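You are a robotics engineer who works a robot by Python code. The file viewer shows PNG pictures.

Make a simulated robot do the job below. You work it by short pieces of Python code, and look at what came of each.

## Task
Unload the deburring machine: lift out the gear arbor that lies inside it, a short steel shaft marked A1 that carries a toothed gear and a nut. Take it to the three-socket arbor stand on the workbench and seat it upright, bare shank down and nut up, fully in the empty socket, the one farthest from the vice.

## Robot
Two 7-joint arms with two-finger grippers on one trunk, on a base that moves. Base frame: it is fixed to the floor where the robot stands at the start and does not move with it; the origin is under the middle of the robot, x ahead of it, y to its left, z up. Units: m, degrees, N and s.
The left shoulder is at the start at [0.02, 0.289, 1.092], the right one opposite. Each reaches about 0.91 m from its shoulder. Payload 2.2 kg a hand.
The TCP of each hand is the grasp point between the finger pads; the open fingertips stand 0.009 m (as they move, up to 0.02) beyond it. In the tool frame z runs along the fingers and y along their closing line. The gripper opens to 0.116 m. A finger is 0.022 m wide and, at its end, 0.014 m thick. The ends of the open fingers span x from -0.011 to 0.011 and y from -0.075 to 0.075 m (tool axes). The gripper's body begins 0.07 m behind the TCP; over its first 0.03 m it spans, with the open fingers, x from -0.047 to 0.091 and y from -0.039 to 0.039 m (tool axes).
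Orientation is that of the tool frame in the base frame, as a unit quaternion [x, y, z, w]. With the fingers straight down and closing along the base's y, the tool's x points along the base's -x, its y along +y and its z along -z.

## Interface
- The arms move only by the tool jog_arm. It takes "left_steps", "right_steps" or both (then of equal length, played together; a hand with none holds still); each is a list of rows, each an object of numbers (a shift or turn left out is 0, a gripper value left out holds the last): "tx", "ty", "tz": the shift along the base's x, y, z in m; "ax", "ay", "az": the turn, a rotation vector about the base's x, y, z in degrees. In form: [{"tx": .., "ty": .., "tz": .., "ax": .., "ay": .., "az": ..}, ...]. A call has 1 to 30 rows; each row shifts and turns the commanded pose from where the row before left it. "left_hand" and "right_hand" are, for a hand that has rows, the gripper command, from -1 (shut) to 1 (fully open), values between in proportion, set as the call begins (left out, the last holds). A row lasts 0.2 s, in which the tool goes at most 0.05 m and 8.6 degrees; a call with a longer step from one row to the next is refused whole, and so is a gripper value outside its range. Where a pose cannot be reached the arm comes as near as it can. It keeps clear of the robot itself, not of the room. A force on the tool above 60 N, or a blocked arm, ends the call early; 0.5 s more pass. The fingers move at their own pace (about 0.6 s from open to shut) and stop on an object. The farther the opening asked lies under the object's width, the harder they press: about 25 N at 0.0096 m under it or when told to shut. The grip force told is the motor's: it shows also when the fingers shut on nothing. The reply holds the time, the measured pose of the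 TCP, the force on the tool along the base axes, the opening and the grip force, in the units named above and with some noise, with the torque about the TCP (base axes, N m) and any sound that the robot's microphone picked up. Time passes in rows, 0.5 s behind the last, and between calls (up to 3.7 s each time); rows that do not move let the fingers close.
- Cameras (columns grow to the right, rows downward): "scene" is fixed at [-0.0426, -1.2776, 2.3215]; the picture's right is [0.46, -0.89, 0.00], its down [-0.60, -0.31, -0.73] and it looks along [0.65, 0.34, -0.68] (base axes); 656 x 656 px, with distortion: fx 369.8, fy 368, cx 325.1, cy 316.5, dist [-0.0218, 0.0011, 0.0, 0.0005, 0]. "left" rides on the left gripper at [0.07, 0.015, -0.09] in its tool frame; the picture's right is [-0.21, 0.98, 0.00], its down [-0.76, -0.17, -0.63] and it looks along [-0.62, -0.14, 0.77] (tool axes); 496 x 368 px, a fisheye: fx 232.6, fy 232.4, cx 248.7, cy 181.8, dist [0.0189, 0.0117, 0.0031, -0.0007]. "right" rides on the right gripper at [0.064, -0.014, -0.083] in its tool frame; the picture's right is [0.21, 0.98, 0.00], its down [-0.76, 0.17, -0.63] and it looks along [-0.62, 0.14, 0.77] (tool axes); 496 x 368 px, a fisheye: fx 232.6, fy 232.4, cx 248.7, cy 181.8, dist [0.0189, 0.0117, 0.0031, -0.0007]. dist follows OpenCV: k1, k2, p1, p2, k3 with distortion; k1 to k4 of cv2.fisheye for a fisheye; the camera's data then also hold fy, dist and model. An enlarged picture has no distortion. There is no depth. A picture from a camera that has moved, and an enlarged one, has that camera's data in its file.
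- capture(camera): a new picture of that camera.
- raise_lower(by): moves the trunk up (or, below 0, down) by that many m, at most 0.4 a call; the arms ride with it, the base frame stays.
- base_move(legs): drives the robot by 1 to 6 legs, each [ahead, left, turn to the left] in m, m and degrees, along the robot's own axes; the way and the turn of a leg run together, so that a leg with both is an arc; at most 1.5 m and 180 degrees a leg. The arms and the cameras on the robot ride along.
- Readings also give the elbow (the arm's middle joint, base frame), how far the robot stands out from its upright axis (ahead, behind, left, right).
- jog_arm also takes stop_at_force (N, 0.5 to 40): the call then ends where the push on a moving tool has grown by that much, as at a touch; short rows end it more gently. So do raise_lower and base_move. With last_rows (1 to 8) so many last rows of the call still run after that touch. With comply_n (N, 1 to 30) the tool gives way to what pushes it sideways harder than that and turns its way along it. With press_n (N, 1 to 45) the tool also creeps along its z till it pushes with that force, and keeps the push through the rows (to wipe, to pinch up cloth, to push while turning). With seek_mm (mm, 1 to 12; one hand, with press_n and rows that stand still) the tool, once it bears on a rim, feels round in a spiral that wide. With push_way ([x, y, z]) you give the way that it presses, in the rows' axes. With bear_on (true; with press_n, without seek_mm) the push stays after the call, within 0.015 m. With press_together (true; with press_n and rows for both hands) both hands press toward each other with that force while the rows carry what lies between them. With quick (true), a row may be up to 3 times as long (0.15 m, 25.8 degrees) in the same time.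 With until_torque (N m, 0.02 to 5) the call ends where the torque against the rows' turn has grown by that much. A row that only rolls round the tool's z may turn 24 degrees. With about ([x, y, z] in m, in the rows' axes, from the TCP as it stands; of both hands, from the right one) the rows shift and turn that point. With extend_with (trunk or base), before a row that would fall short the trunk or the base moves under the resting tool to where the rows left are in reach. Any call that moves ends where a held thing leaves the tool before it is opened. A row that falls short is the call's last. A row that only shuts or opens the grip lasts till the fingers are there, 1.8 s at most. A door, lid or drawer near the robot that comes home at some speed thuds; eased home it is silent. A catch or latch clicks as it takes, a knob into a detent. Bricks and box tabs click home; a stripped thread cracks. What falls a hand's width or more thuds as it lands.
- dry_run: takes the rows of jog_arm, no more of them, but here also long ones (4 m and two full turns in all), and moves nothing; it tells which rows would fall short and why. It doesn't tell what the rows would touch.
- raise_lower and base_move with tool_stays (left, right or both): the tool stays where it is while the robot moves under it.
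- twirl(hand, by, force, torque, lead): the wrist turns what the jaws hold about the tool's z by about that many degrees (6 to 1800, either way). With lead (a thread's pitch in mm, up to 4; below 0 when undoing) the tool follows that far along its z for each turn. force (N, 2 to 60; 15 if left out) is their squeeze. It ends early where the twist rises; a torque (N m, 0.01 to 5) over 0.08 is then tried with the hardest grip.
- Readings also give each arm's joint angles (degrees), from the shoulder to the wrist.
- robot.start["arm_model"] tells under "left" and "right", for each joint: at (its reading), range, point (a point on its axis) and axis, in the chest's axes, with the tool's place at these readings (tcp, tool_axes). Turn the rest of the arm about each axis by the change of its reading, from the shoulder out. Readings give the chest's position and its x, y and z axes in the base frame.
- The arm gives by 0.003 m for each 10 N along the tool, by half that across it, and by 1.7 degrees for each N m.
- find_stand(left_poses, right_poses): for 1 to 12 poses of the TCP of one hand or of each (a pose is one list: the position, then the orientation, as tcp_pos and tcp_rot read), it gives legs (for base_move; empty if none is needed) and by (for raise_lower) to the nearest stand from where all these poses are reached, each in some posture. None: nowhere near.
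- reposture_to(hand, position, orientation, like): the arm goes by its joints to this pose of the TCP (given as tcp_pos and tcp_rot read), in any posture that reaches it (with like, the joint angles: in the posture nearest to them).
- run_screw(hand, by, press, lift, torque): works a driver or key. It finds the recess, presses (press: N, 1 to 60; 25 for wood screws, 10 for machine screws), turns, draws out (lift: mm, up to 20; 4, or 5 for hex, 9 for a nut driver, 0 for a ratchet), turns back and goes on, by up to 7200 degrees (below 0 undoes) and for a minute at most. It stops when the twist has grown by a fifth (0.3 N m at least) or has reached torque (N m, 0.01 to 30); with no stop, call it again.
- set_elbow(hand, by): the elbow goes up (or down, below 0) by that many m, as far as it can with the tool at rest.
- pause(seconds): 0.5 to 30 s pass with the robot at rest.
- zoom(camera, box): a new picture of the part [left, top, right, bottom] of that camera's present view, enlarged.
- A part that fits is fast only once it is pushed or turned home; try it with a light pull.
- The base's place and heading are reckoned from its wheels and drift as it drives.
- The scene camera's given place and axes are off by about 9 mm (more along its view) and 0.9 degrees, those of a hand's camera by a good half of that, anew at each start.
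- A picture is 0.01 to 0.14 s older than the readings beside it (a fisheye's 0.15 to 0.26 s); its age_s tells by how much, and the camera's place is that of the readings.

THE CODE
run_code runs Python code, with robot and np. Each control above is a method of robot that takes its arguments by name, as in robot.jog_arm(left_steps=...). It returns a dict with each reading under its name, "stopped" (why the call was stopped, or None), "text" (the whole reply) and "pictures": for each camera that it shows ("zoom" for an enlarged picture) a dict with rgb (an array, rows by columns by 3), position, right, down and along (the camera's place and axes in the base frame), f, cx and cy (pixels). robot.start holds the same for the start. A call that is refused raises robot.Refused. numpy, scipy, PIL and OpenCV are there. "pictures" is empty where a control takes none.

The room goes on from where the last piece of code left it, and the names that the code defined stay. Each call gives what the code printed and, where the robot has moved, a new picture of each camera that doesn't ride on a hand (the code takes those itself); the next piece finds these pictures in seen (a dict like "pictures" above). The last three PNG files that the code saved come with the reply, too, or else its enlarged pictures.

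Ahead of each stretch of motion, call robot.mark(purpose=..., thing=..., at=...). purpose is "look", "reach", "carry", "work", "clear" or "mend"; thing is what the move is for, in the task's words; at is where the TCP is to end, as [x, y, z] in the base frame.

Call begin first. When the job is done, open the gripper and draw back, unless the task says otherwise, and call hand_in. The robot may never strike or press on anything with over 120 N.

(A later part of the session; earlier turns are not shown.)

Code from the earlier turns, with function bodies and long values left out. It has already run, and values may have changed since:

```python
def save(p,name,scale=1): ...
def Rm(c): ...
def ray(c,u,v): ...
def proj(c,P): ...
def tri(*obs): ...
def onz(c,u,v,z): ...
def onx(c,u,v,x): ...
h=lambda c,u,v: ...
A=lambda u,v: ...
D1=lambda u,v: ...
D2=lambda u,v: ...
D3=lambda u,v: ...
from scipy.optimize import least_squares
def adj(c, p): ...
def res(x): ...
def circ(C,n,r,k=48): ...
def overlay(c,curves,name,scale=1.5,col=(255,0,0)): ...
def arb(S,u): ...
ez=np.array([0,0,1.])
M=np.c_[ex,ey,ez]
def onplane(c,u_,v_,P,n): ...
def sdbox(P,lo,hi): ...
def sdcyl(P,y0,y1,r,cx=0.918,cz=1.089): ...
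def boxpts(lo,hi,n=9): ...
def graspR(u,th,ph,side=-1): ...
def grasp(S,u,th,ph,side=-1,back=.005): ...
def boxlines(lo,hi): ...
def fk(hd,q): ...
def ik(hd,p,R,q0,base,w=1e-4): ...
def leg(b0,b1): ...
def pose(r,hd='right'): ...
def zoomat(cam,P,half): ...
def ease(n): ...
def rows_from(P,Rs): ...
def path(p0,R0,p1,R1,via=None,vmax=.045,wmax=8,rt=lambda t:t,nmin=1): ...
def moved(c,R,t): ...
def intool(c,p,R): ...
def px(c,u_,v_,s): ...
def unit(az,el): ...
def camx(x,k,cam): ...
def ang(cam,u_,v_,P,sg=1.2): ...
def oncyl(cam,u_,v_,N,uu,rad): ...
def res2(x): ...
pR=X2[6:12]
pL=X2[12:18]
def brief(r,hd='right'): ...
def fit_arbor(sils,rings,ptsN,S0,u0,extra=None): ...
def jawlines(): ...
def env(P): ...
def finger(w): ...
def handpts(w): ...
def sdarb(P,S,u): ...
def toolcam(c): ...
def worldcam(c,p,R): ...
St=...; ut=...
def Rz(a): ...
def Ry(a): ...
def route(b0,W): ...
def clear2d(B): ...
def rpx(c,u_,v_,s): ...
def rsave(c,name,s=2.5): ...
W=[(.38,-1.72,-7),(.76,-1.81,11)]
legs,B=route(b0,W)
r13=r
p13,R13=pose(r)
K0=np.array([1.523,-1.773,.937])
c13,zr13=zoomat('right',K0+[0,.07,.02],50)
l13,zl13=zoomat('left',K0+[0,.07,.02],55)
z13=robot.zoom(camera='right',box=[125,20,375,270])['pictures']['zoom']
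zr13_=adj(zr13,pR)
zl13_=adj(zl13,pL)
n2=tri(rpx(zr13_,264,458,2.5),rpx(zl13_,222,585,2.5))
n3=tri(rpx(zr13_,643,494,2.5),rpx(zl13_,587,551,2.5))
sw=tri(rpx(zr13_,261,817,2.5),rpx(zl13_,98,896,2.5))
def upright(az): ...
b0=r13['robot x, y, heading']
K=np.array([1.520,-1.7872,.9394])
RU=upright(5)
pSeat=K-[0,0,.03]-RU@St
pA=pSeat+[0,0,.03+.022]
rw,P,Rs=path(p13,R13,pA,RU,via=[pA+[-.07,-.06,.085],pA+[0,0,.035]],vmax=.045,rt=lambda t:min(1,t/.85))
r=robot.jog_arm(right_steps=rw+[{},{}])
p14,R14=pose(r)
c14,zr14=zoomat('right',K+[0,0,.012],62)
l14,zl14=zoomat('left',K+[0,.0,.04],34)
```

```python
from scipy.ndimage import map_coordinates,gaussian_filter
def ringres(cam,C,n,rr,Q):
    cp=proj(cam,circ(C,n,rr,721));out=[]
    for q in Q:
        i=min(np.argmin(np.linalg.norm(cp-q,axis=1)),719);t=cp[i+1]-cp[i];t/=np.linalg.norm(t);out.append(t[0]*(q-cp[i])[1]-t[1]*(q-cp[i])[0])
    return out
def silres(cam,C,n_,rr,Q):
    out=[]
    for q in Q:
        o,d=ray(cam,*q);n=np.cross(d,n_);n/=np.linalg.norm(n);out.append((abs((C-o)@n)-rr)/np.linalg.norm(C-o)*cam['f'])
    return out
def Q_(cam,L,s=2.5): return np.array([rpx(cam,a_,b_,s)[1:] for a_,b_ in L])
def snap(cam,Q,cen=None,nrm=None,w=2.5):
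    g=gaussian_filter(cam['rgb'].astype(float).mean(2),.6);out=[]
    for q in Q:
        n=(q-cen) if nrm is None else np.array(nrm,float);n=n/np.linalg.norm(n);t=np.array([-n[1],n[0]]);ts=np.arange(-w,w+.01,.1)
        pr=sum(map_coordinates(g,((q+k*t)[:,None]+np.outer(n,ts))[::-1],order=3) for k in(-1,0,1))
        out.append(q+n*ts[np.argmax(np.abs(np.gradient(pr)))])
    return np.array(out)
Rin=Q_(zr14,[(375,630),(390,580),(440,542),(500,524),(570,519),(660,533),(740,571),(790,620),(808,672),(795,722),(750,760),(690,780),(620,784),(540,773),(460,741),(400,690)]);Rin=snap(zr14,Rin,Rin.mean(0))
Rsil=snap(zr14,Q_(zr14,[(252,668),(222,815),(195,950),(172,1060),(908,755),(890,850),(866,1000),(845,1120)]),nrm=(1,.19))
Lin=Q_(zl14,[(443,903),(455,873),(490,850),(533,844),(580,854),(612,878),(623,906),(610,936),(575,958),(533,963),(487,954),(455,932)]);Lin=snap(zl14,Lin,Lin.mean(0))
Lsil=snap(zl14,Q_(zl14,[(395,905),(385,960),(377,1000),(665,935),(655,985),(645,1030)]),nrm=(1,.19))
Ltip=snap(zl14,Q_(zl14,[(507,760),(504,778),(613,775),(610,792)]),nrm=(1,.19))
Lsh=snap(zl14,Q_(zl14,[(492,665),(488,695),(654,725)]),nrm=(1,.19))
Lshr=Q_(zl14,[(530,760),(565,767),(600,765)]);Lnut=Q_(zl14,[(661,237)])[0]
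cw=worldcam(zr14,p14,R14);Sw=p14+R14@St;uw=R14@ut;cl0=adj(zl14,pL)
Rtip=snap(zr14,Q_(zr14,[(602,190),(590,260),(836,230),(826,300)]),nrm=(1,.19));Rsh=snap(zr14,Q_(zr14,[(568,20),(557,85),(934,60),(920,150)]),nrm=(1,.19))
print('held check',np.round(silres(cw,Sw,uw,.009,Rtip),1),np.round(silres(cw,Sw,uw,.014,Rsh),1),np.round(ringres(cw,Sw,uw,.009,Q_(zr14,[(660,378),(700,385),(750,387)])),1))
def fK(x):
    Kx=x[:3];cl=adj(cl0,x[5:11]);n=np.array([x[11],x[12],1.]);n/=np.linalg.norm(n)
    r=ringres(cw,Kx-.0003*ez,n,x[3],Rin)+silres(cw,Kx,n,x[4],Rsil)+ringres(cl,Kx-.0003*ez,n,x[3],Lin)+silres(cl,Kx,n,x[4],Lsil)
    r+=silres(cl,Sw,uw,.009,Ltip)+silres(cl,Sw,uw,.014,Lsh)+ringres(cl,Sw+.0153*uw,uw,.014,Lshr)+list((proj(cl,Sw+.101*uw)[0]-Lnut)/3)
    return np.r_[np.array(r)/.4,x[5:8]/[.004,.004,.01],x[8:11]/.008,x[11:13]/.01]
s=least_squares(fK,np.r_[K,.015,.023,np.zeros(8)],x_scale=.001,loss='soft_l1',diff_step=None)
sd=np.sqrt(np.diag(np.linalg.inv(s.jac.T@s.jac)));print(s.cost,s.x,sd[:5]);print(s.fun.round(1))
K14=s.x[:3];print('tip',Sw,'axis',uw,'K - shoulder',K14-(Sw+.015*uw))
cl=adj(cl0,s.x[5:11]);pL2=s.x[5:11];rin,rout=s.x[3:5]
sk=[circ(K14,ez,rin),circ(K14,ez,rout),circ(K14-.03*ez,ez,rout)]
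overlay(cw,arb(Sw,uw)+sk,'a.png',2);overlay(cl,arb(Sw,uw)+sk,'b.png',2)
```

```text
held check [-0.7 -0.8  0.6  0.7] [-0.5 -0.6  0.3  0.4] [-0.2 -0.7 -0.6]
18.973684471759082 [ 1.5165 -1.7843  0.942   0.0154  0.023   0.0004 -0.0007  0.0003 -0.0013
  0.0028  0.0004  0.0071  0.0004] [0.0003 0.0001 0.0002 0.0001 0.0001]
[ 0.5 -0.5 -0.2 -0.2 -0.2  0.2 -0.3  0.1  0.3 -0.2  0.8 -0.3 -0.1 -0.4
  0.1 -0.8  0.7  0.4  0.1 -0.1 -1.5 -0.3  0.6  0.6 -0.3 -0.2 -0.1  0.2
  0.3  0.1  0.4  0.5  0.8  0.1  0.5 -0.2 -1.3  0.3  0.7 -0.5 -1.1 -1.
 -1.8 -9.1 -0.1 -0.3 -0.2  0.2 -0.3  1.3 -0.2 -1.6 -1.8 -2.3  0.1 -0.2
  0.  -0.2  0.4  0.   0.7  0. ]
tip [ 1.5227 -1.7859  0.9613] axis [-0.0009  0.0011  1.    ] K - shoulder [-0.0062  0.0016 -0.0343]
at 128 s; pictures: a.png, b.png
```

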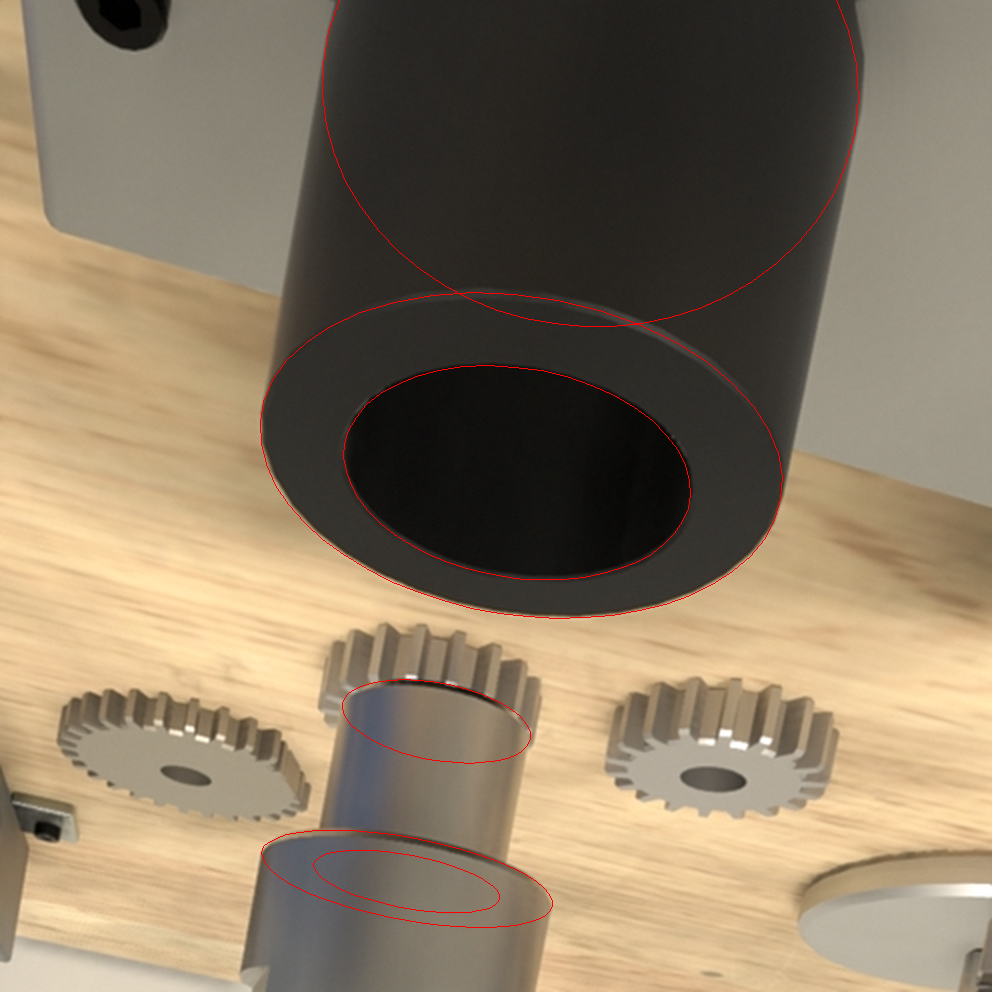

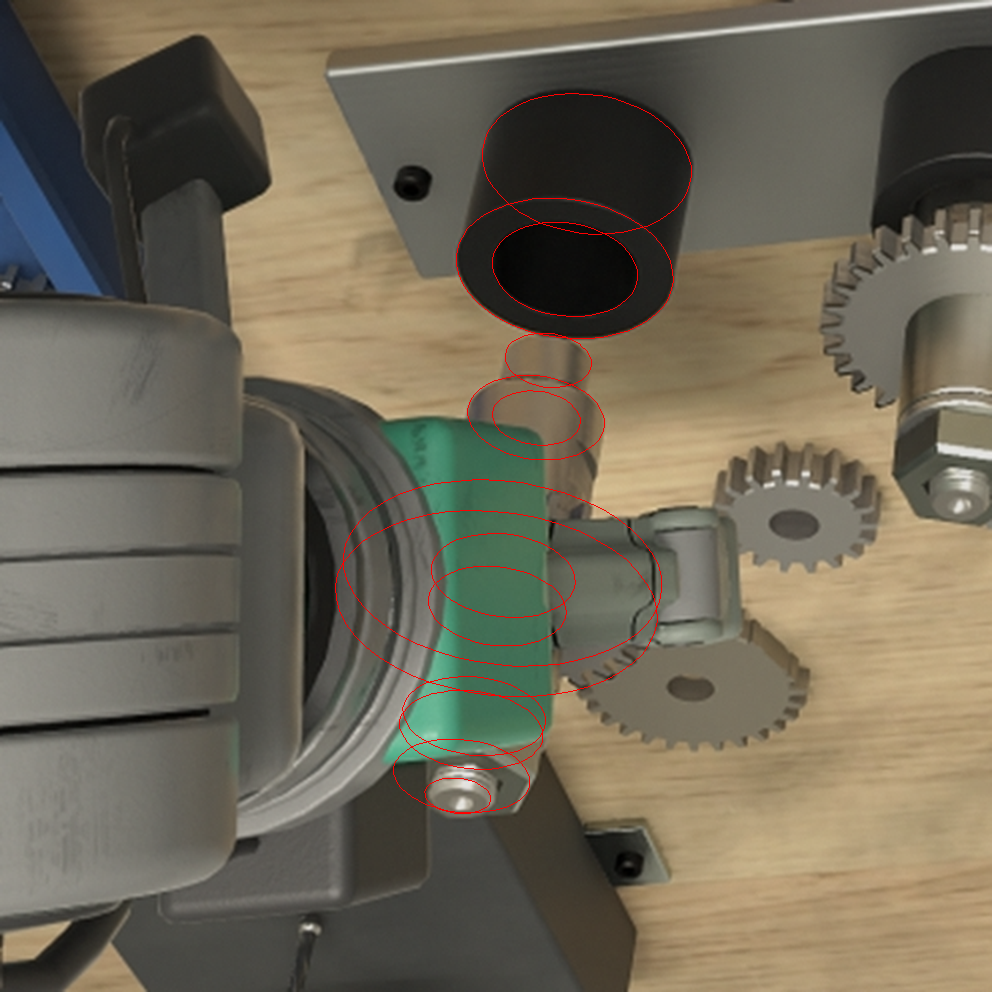

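```python
pB=p14+np.array([-.0062,.0015,-.028])
rw,P,Rs=path(p14,R14,pB,R14,via=[pB+[0,0,.022]],vmax=.008)
robot.mark(purpose='carry',thing='gear arbor A1',at=[float(v) for v in pB-[0,0,.0213]])
r=robot.jog_arm(right_steps=rw+[{},{}]);brief(r);r15=r;p15,R15=pose(r)
c15,zr15=zoomat('right',K14+[0,0,.003],66)
l15,zl15=zoomat('left',K14+[0,.0,.03],34)
Sw=p15+R15@St;uw=R15@ut;print(Sw,uw,K14-(Sw+.015*uw))
rsave(zr15,'a.png');rsave(zl15,'b.png')
overlay(worldcam(zr15,p15,R15),arb(Sw,uw)+sk,'c.png',2)
```

```text
{'stopped': None, 't': 129.3, 'right_tcp_pos': [1.5155, -1.786, 0.9884], 'right_tcp_rot': [-0.039, 0.885, 0.018, 0.464], 'right_ft_force': [0.4, -0.2, -4.4], 'right_mean force': [0.38, 0.02, -4.42], 'right_torque': [-0.02, 0.02, 0.0], 'right_grip_width': 0.058, 'right_gripper_force': 24.9, 'right_joint angles': [122.1, -3.1, 30.7, 70.1, -102.2, -33.6, 95.9], 'right_elbow': [1.1151, -2.0042, 1.2598], "right joints allow a turn about the tool's z of": [80.0, -270.0], 'robot x, y, heading': [0.7389, -1.8072, 9.4], 'stands out': [0.797, 0.307, 0.408, 0.351], 'chest position': [0.7441, -1.8067, 1.0909]}
[ 1.5149 -1.7859  0.9325] [-0.0009  0.0011  1.    ] [ 0.0016  0.0016 -0.0055]
at 129 s; pictures: scene, a.png, b.png, c.png
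```

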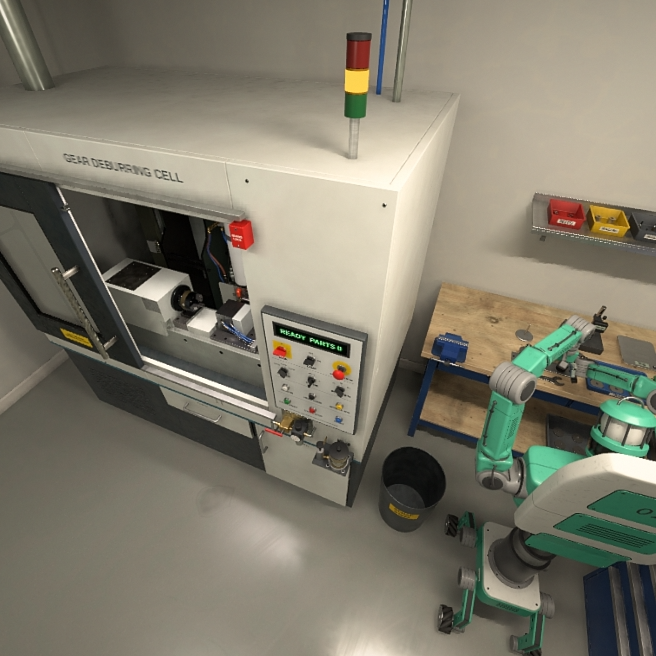

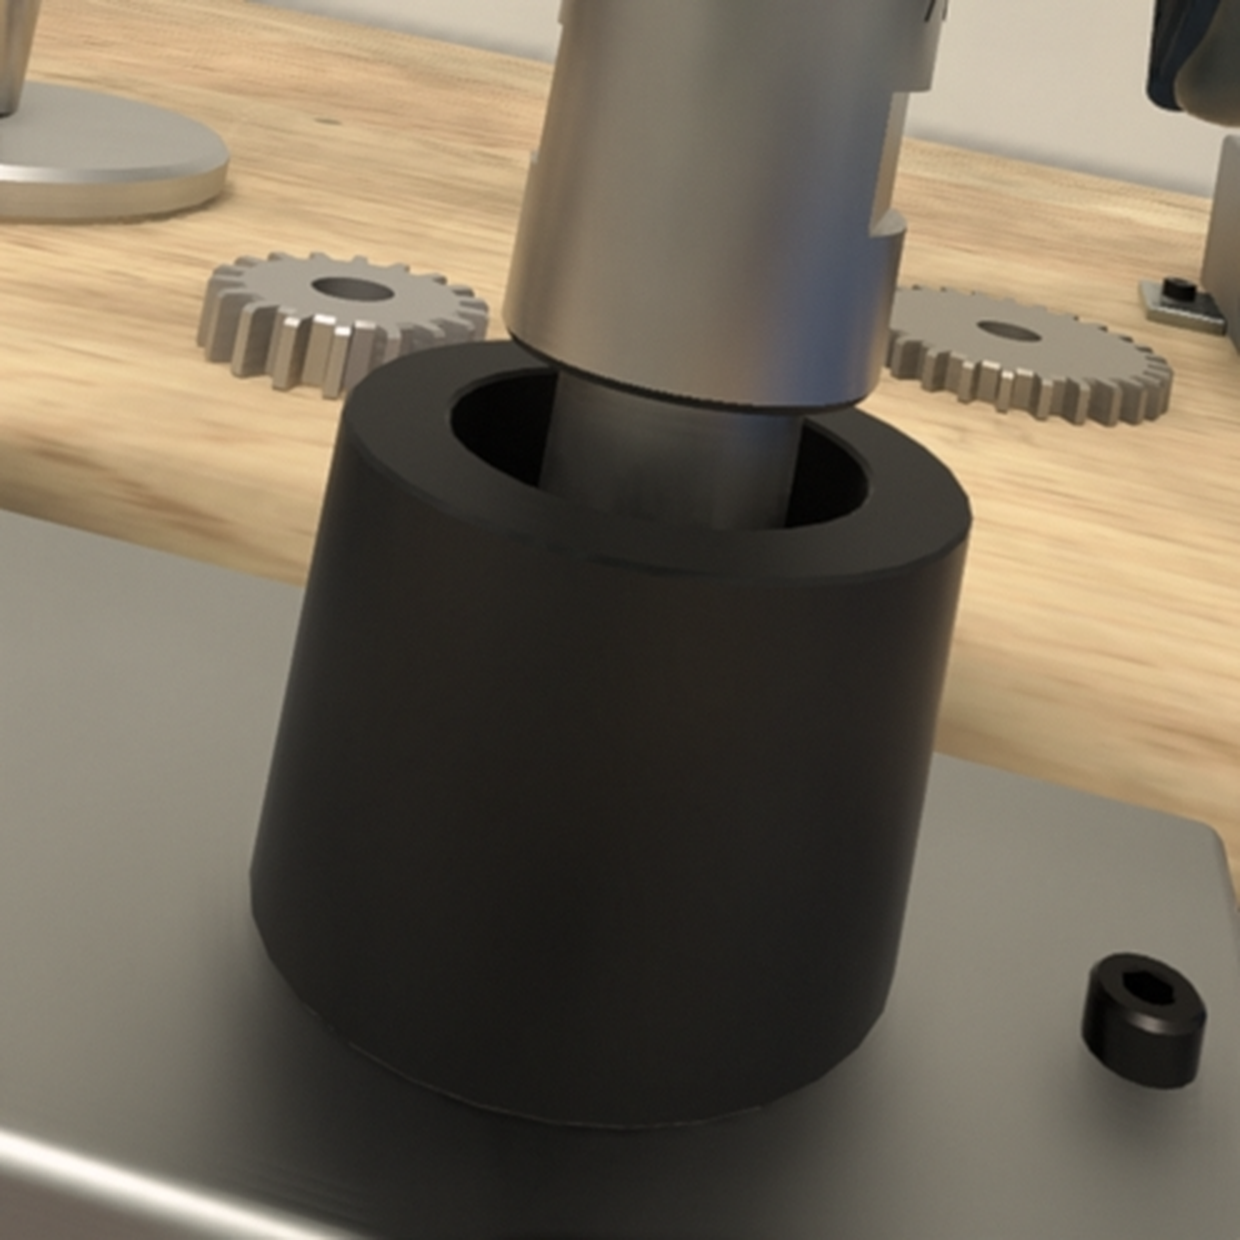

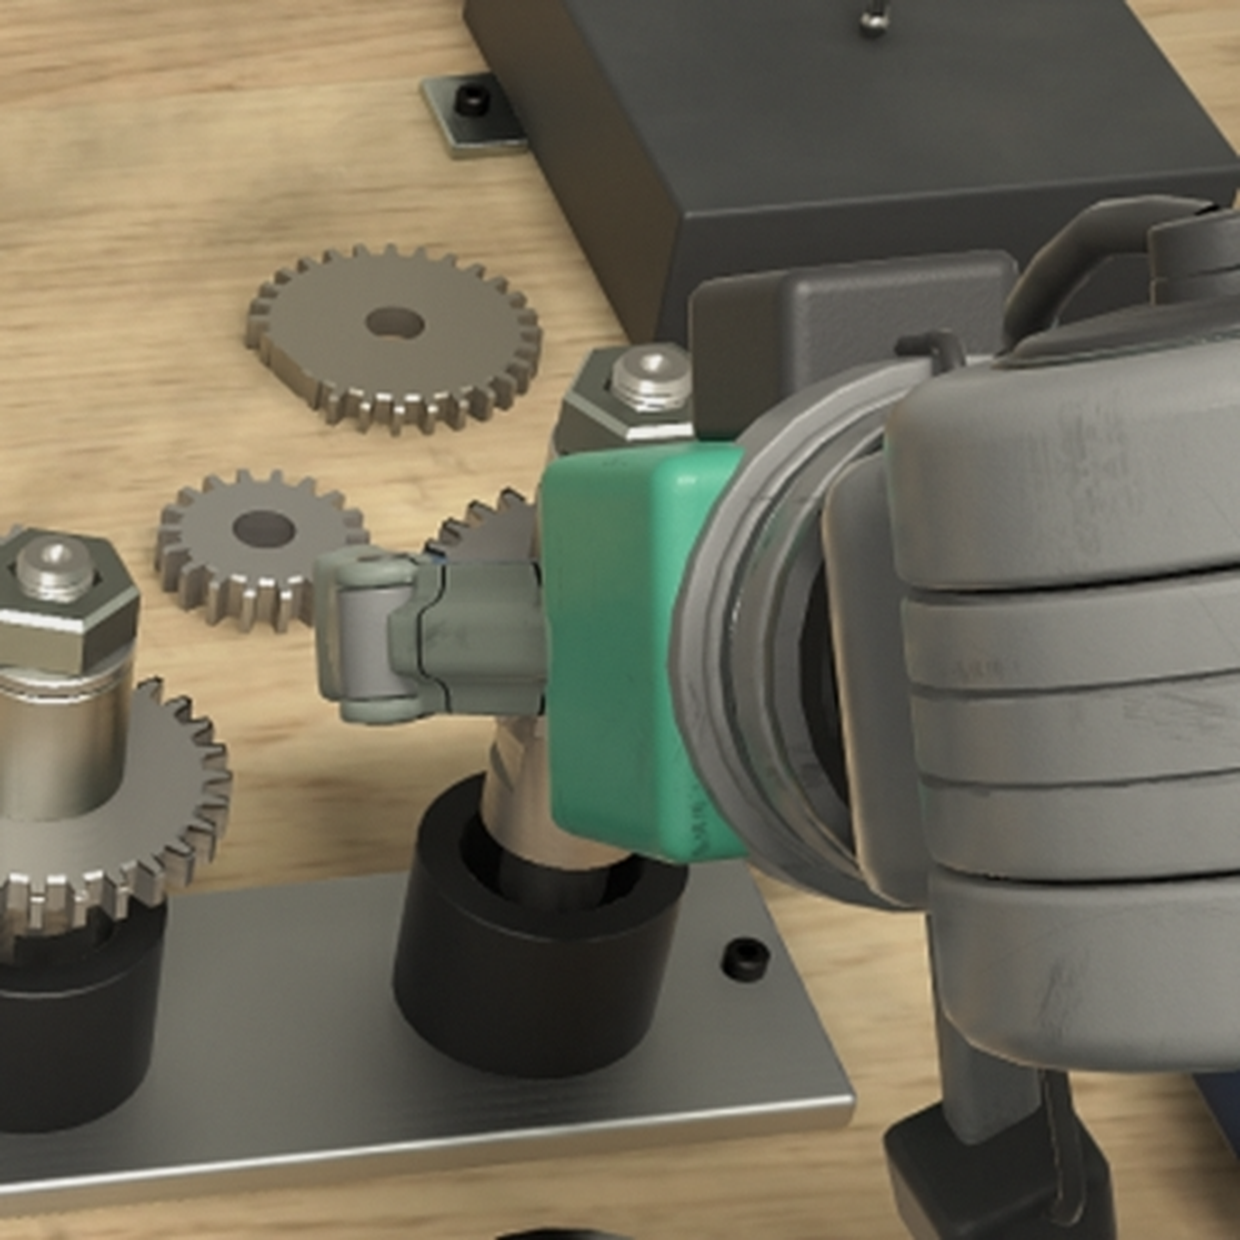

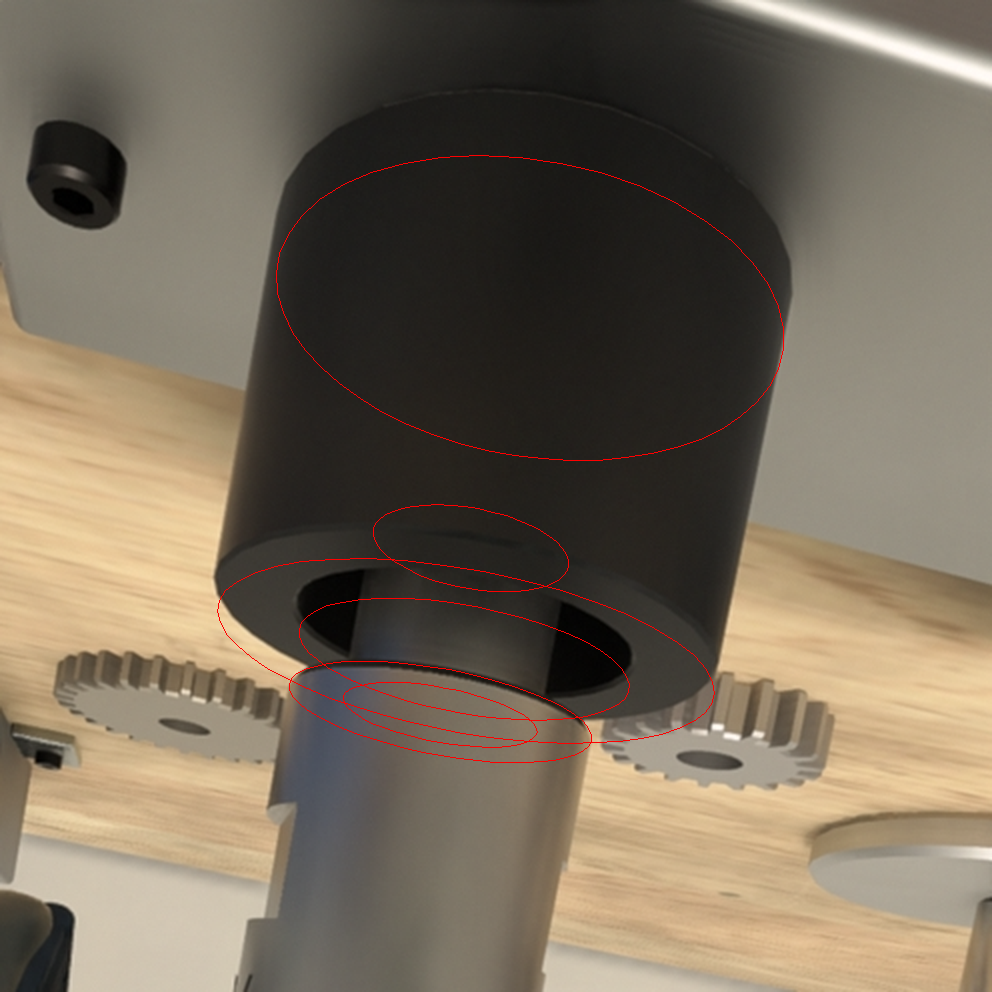

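```python
cw=worldcam(zr15,p15,R15);cl0=adj(adj(zl15,pL),pL2)
Rin=Q_(zr15,[(451,420),(462,395),(500,377),(545,374),(470,450),(520,481),(800,525),(845,516),(867,488),(850,458),(815,432)]);Rin=snap(zr15,Rin,Q_(zr15,[(660,452)])[0])
Rsil=snap(zr15,Q_(zr15,[(336,440),(318,530),(290,675),(265,800),(964,560),(945,680),(920,835),(902,940)]),nrm=(1,.19))
Lin=Q_(zl15,[(462,850),(467,828),(474,880),(492,896),(612,901),(630,888),(642,866)]);Lin=snap(zl15,Lin,Q_(zl15,[(552,852)])[0])
Lsil=snap(zl15,Q_(zl15,[(414,855),(405,905),(397,950),(684,885),(675,930),(666,975)]),nrm=(1,.19))
Lsh=snap(zl15,Q_(zl15,[(487,768),(484,785),(482,800)]),nrm=(1,.19))
Lshr=Q_(zl15,[(500,848),(530,863),(565,871),(600,868)]);Lnut=Q_(zl15,[(652,362)])[0]
Rbot=Q_(zr15,[(380,1062),(480,1108),(620,1128),(740,1113)])
def fK(x):
    Kx=x[:3];cl=adj(cl0,x[5:11]);n=np.array([x[11],x[12],1.]);n/=np.linalg.norm(n)
    r=ringres(cw,Kx-.0003*ez,n,x[3],Rin)+silres(cw,Kx,n,x[4],Rsil)+ringres(cl,Kx-.0003*ez,n,x[3],Lin)+silres(cl,Kx,n,x[4],Lsil)+ringres(cw,Kx-x[13]*n,n,x[4],Rbot)
    r+=silres(cl,Sw,uw,.014,Lsh)+ringres(cl,Sw+.0153*uw,uw,.014,Lshr)+list((proj(cl,Sw+.101*uw)[0]-Lnut)/3)
    return np.r_[np.array(r)/.4,x[5:8]/.002,x[8:11]/.004,x[11:13]/.01,(x[3:5]-[rin,rout])/.0001]
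s=least_squares(fK,np.r_[K14-[0,0,.002],rin,rout,np.zeros(8),.032],x_scale=.001,loss='soft_l1')
sd=np.sqrt(np.diag(np.linalg.inv(s.jac.T@s.jac)));print(s.cost,s.x,sd[:5]);print(s.fun.round(1))
K15=s.x[:3];off=K15-(Sw+.015*uw);hS=s.x[13];print('K - shoulder',off,'socket height',hS,'to go',off[2]+.015-hS)
```

```text
23.0176785229158 [ 1.5151 -1.7851  0.9404  0.0154  0.023  -0.0005 -0.0012 -0.0006  0.001
 -0.0006  0.0019  0.0037  0.0016  0.0319] [0.0001 0.     0.0001 0.     0.    ]
[ 0.1 -2.   4.5  1.1  1.1 -0.9 -1.2  0.6 -0.3 -1.4 -1.   0.   0.  -0.2
  0.   0.3  0.   0.5  0.6  1.1  0.9 -0.7 -0.   0.1  0.9  0.  -2.1 -0.2
 -0.3 -0.4 -0.5 -0.4 -1.5  1.9  0.4 -0.6 -5.1  0.3 -0.4  1.1 -0.2  0.3
 -0.4 -1.4 -3.9 -0.3 -0.6 -0.3  0.2 -0.1  0.5  0.4  0.2 -0.2 -0.1]
K - shoulder [ 0.0002  0.0008 -0.0071] socket height 0.031897868927469014 to go -0.02404525244167298
at 129 s; pictures: none, as the robot has not moved
```

```python
rw=[dict(tx=.0002,ty=.0008,tz=-.002)]+[dict(tz=-.003)]*2+[dict(tz=-.004)]*3+[dict(tz=-.002)]+[dict(tz=-.001)]*7
robot.mark(purpose='carry',thing='gear arbor A1',at=[float(v) for v in p15+[.0002,.0008,-.024]])
r=robot.jog_arm(right_steps=rw,stop_at_force=6);brief(r);r16=r;p16,R16=pose(r)
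print(p16-p15)
c16=robot.capture(camera='right')['pictures']['right']
zr16=robot.zoom(camera='right',box=[150,50,370,270])['pictures']['zoom']
l16,zl16=zoomat('left',K14+[0,.06,.02],50)
rsave(c16,'a.png');rsave(zr16,'b.png');rsave(zl16,'c.png')
```

```text
{'stopped': "stopped in row 13 (right hand): the force on the tool changed by as much as was asked; the commanded pose now lies on the row's line, as far along as the tool got", 't': 132.4, 'right_tcp_pos': [1.5158, -1.7842, 0.9657], 'right_tcp_rot': [-0.039, 0.884, 0.019, 0.465], 'right_ft_force': [0.3, 0.9, -1.7], 'right_torque': [0.01, -0.08, -0.02], 'right_grip_width': 0.058, 'right_gripper_force': 24.3, 'right_joint angles': [120.2, -4.2, 29.2, 70.0, -105.4, -32.8, 100.2], 'right_elbow': [1.1214, -1.9988, 1.2508], "right joints allow a turn about the tool's z of": [120.0, -270.0], 'robot x, y, heading': [0.7389, -1.8073, 9.4], 'stands out': [0.797, 0.307, 0.408, 0.349], 'chest position': [0.7421, -1.8083, 1.09]}
[ 0.0003  0.0018 -0.0227]
at 132 s; pictures: scene, a.png, b.png, c.png
```

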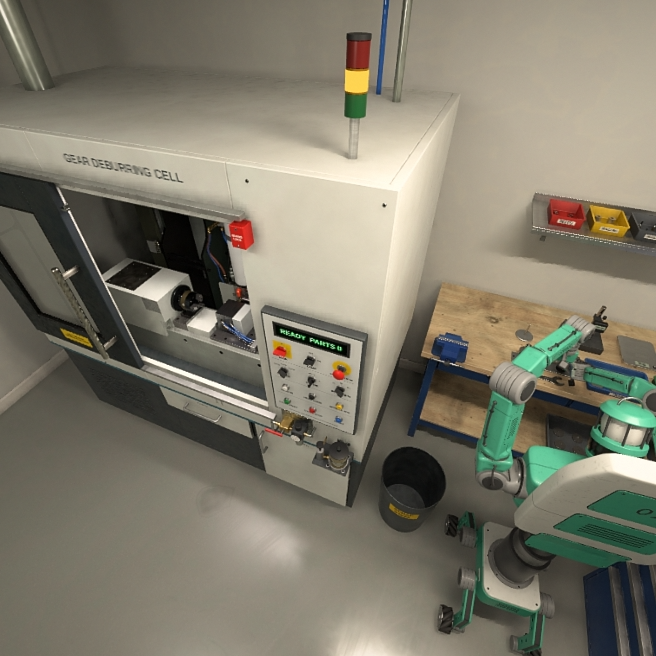

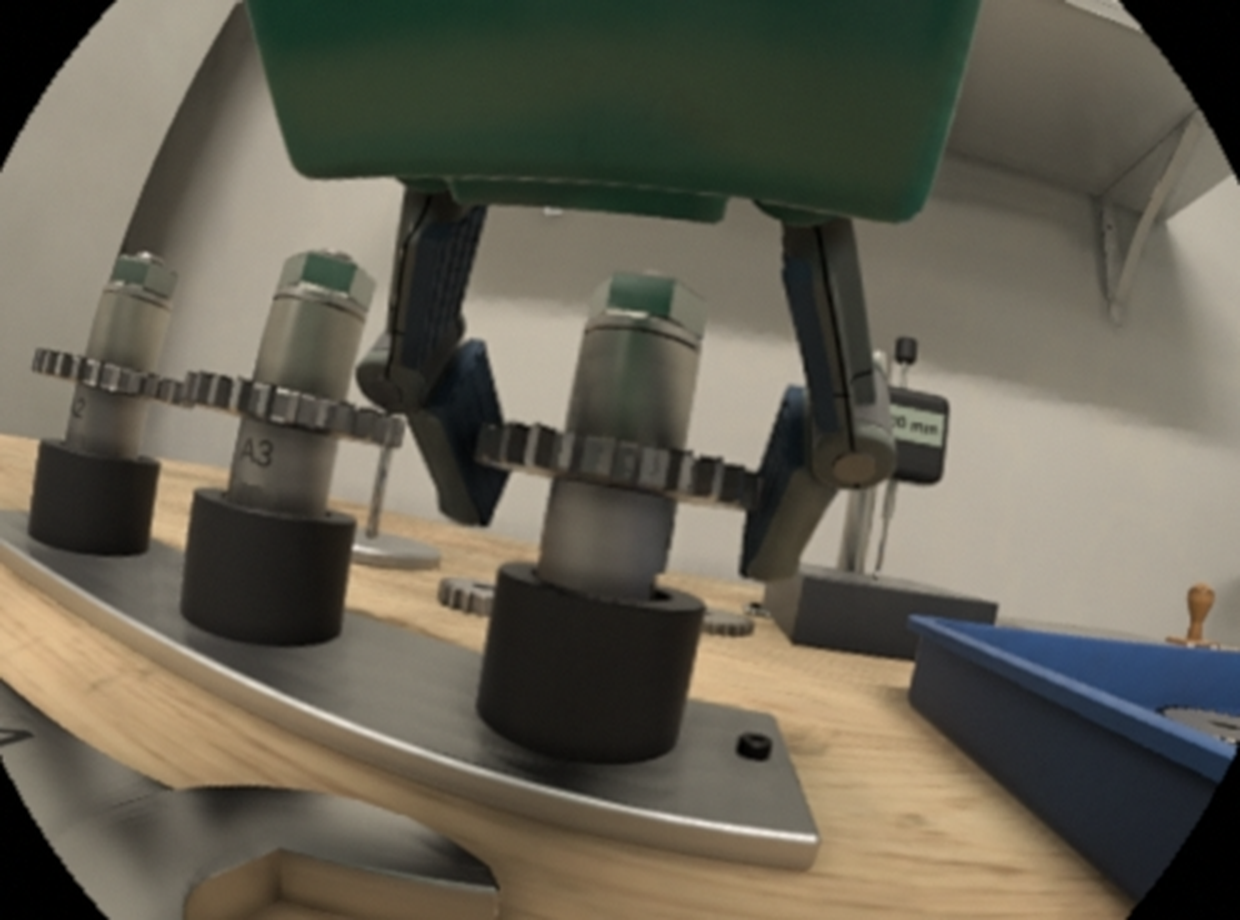

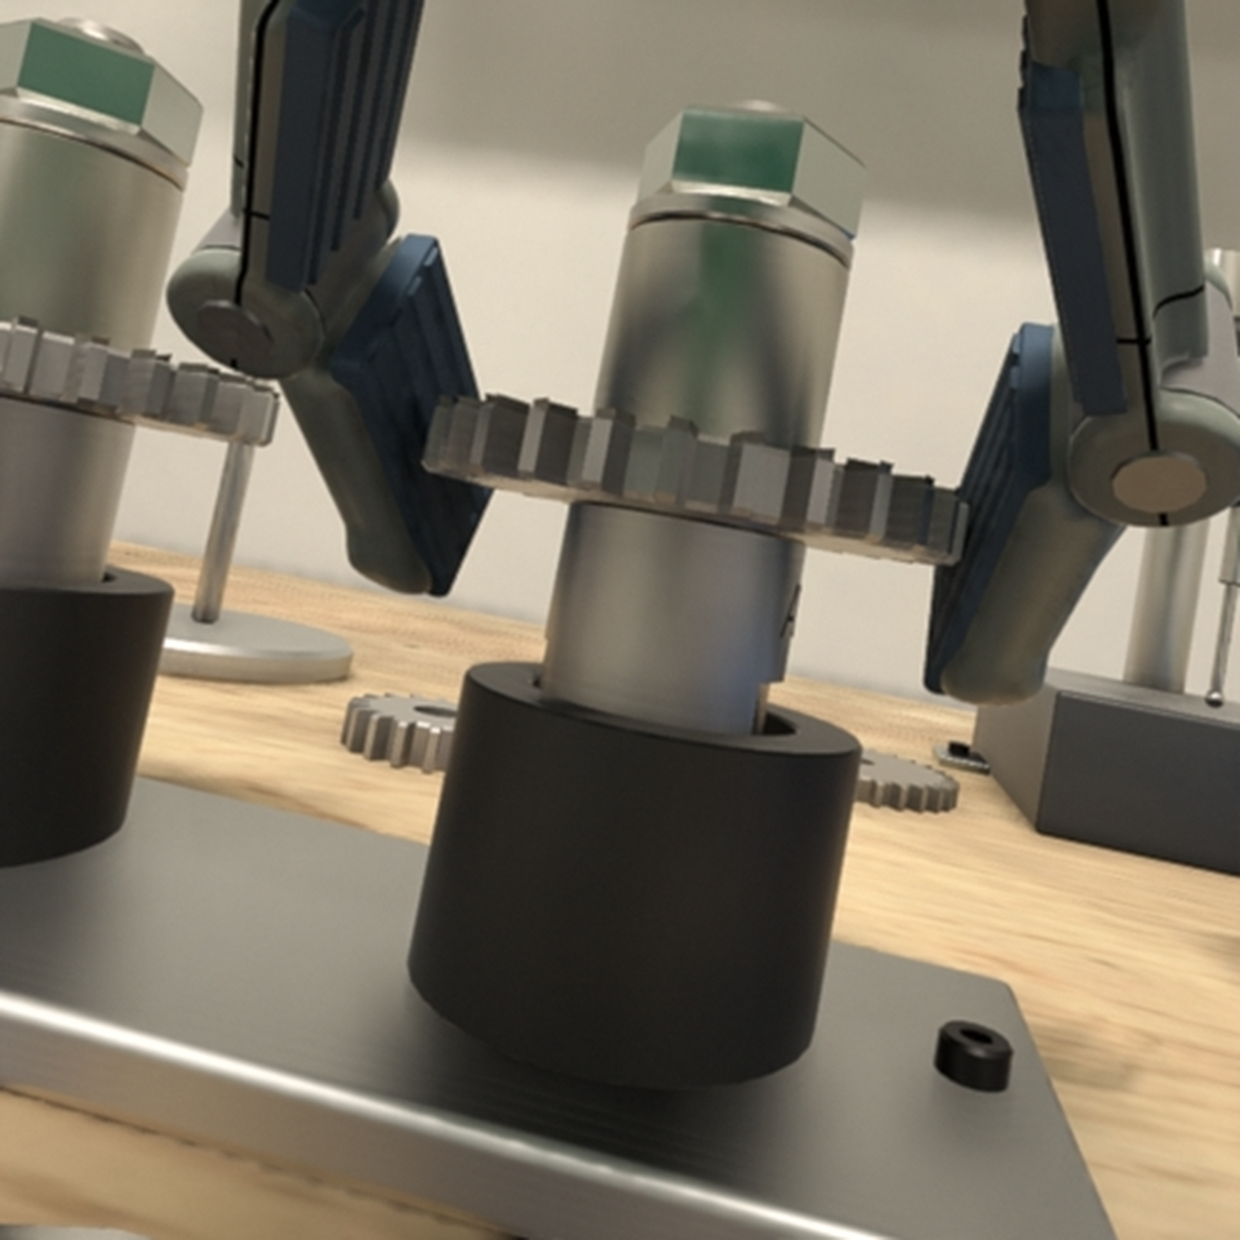

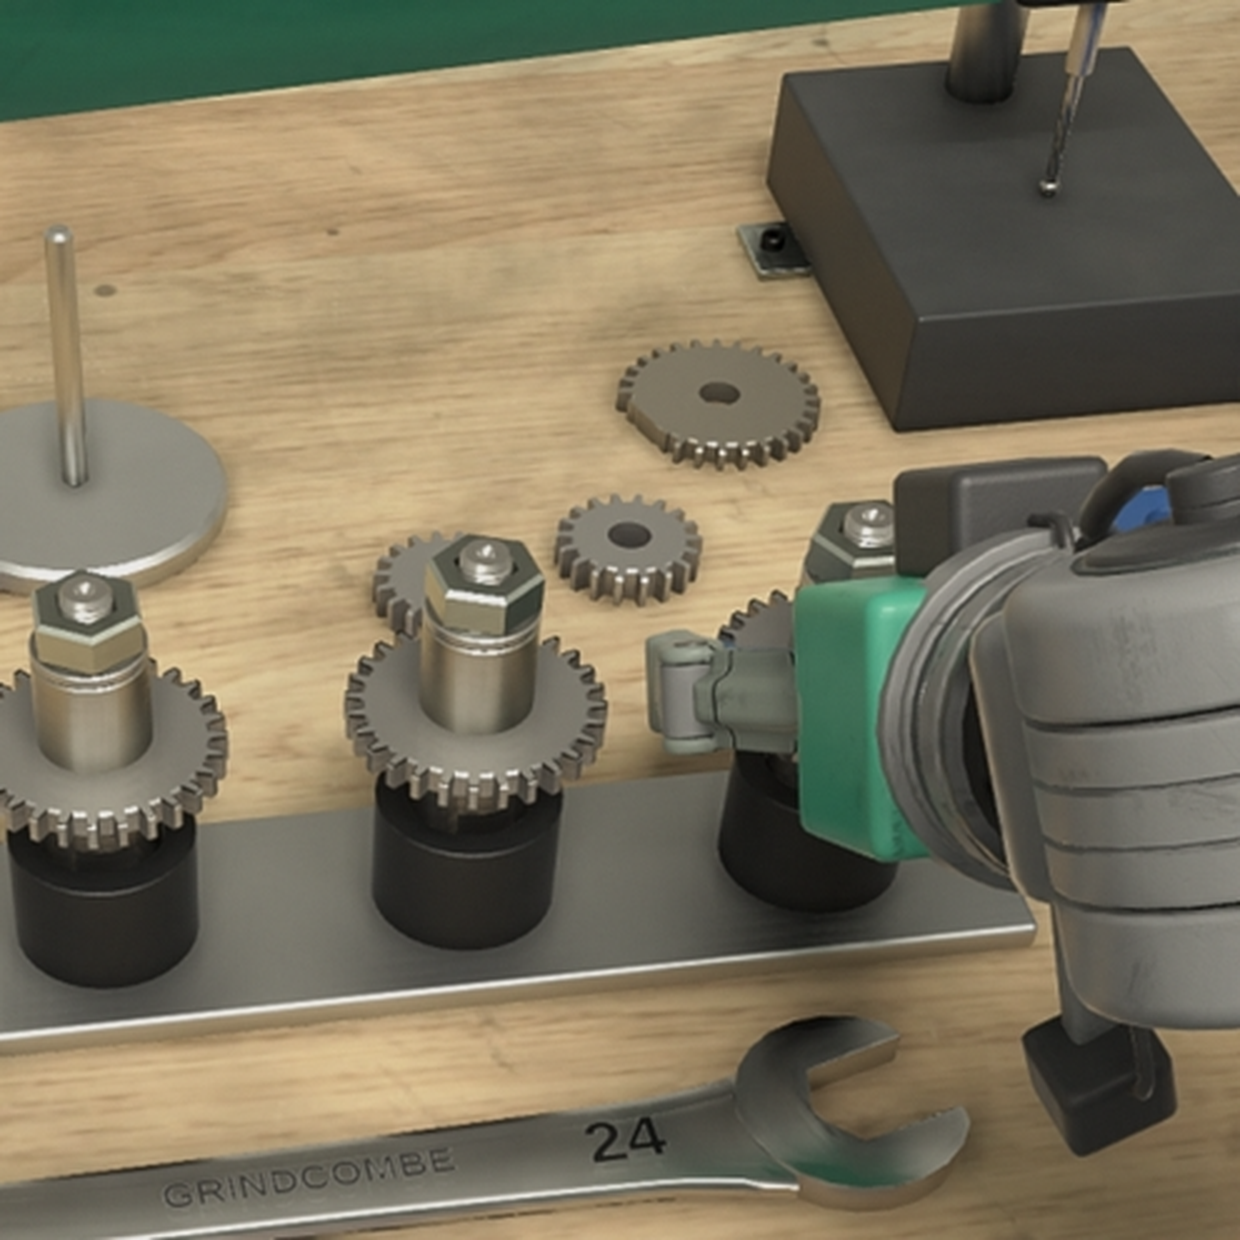

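```python
pE=p16-.17*R16[:,2]+np.array([0,-.015,.02])
rw,P,Rs=path(p16,R16,pE,R16,via=[p16-.04*R16[:,2],p16-.10*R16[:,2]],vmax=.035)
A3=K15+M@np.array([0,.0905,-hS]);A1=K15-[0,0,hS]
print([(round(1000*sdarb(p_+handpts(.072)@R16.T,A3,ez)),round(1000*sdarb(p_+handpts(.072)@R16.T,A1,ez))) for p_ in P])
t_=robot.dry_run(right_steps=rw)['text'];print(t_);assert 'every row' in t_
robot.mark(purpose='clear',thing='gear arbor A1',at=[float(v) for v in pE])
r=robot.jog_arm(right_steps=[{},{},{},{}]+rw,right_hand=0.26);brief(r);r17=r;p17,R17=pose(r)
c17,zr17=zoomat('right',K14+[0,.08,.02],110);rsave(zr17,'a.png')
l17,zl17=zoomat('left',K14+[0,.08,.02],55);rsave(zl17,'b.png')
zm=robot.zoom(camera='scene',box=[120,230,460,570])['pictures']['zoom'];save(zm,'c.png',1.5)
```

```text
[(8, 4), (8, 5), (10, 6), (23, 19), (45, 41), (69, 62), (99, 91), (127, 118), (142, 132)]
every row is in reach
{'stopped': None, 't': 137.0, 'right_tcp_pos': [1.3795, -1.8107, 1.0827], 'right_tcp_rot': [-0.039, 0.885, 0.019, 0.464], 'right_ft_force': [-0.7, 0.2, -0.2], 'right_torque': [0.01, 0.0, -0.01], 'right_grip_width': 0.0713, 'right_gripper_force': 0.1, 'right_joint angles': [146.4, 1.6, 34.2, 101.1, -102.9, -39.0, 107.6], 'right_elbow': [1.0227, -2.0489, 1.3803], "right joints allow a turn about the tool's z of": [70.0, -280.0], 'robot x, y, heading': [0.7389, -1.8072, 9.4], 'stands out': [0.659, 0.307, 0.407, 0.358], 'chest position': [0.7414, -1.8073, 1.0911]}
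at 137 s; pictures: scene, a.png, b.png, c.png
```

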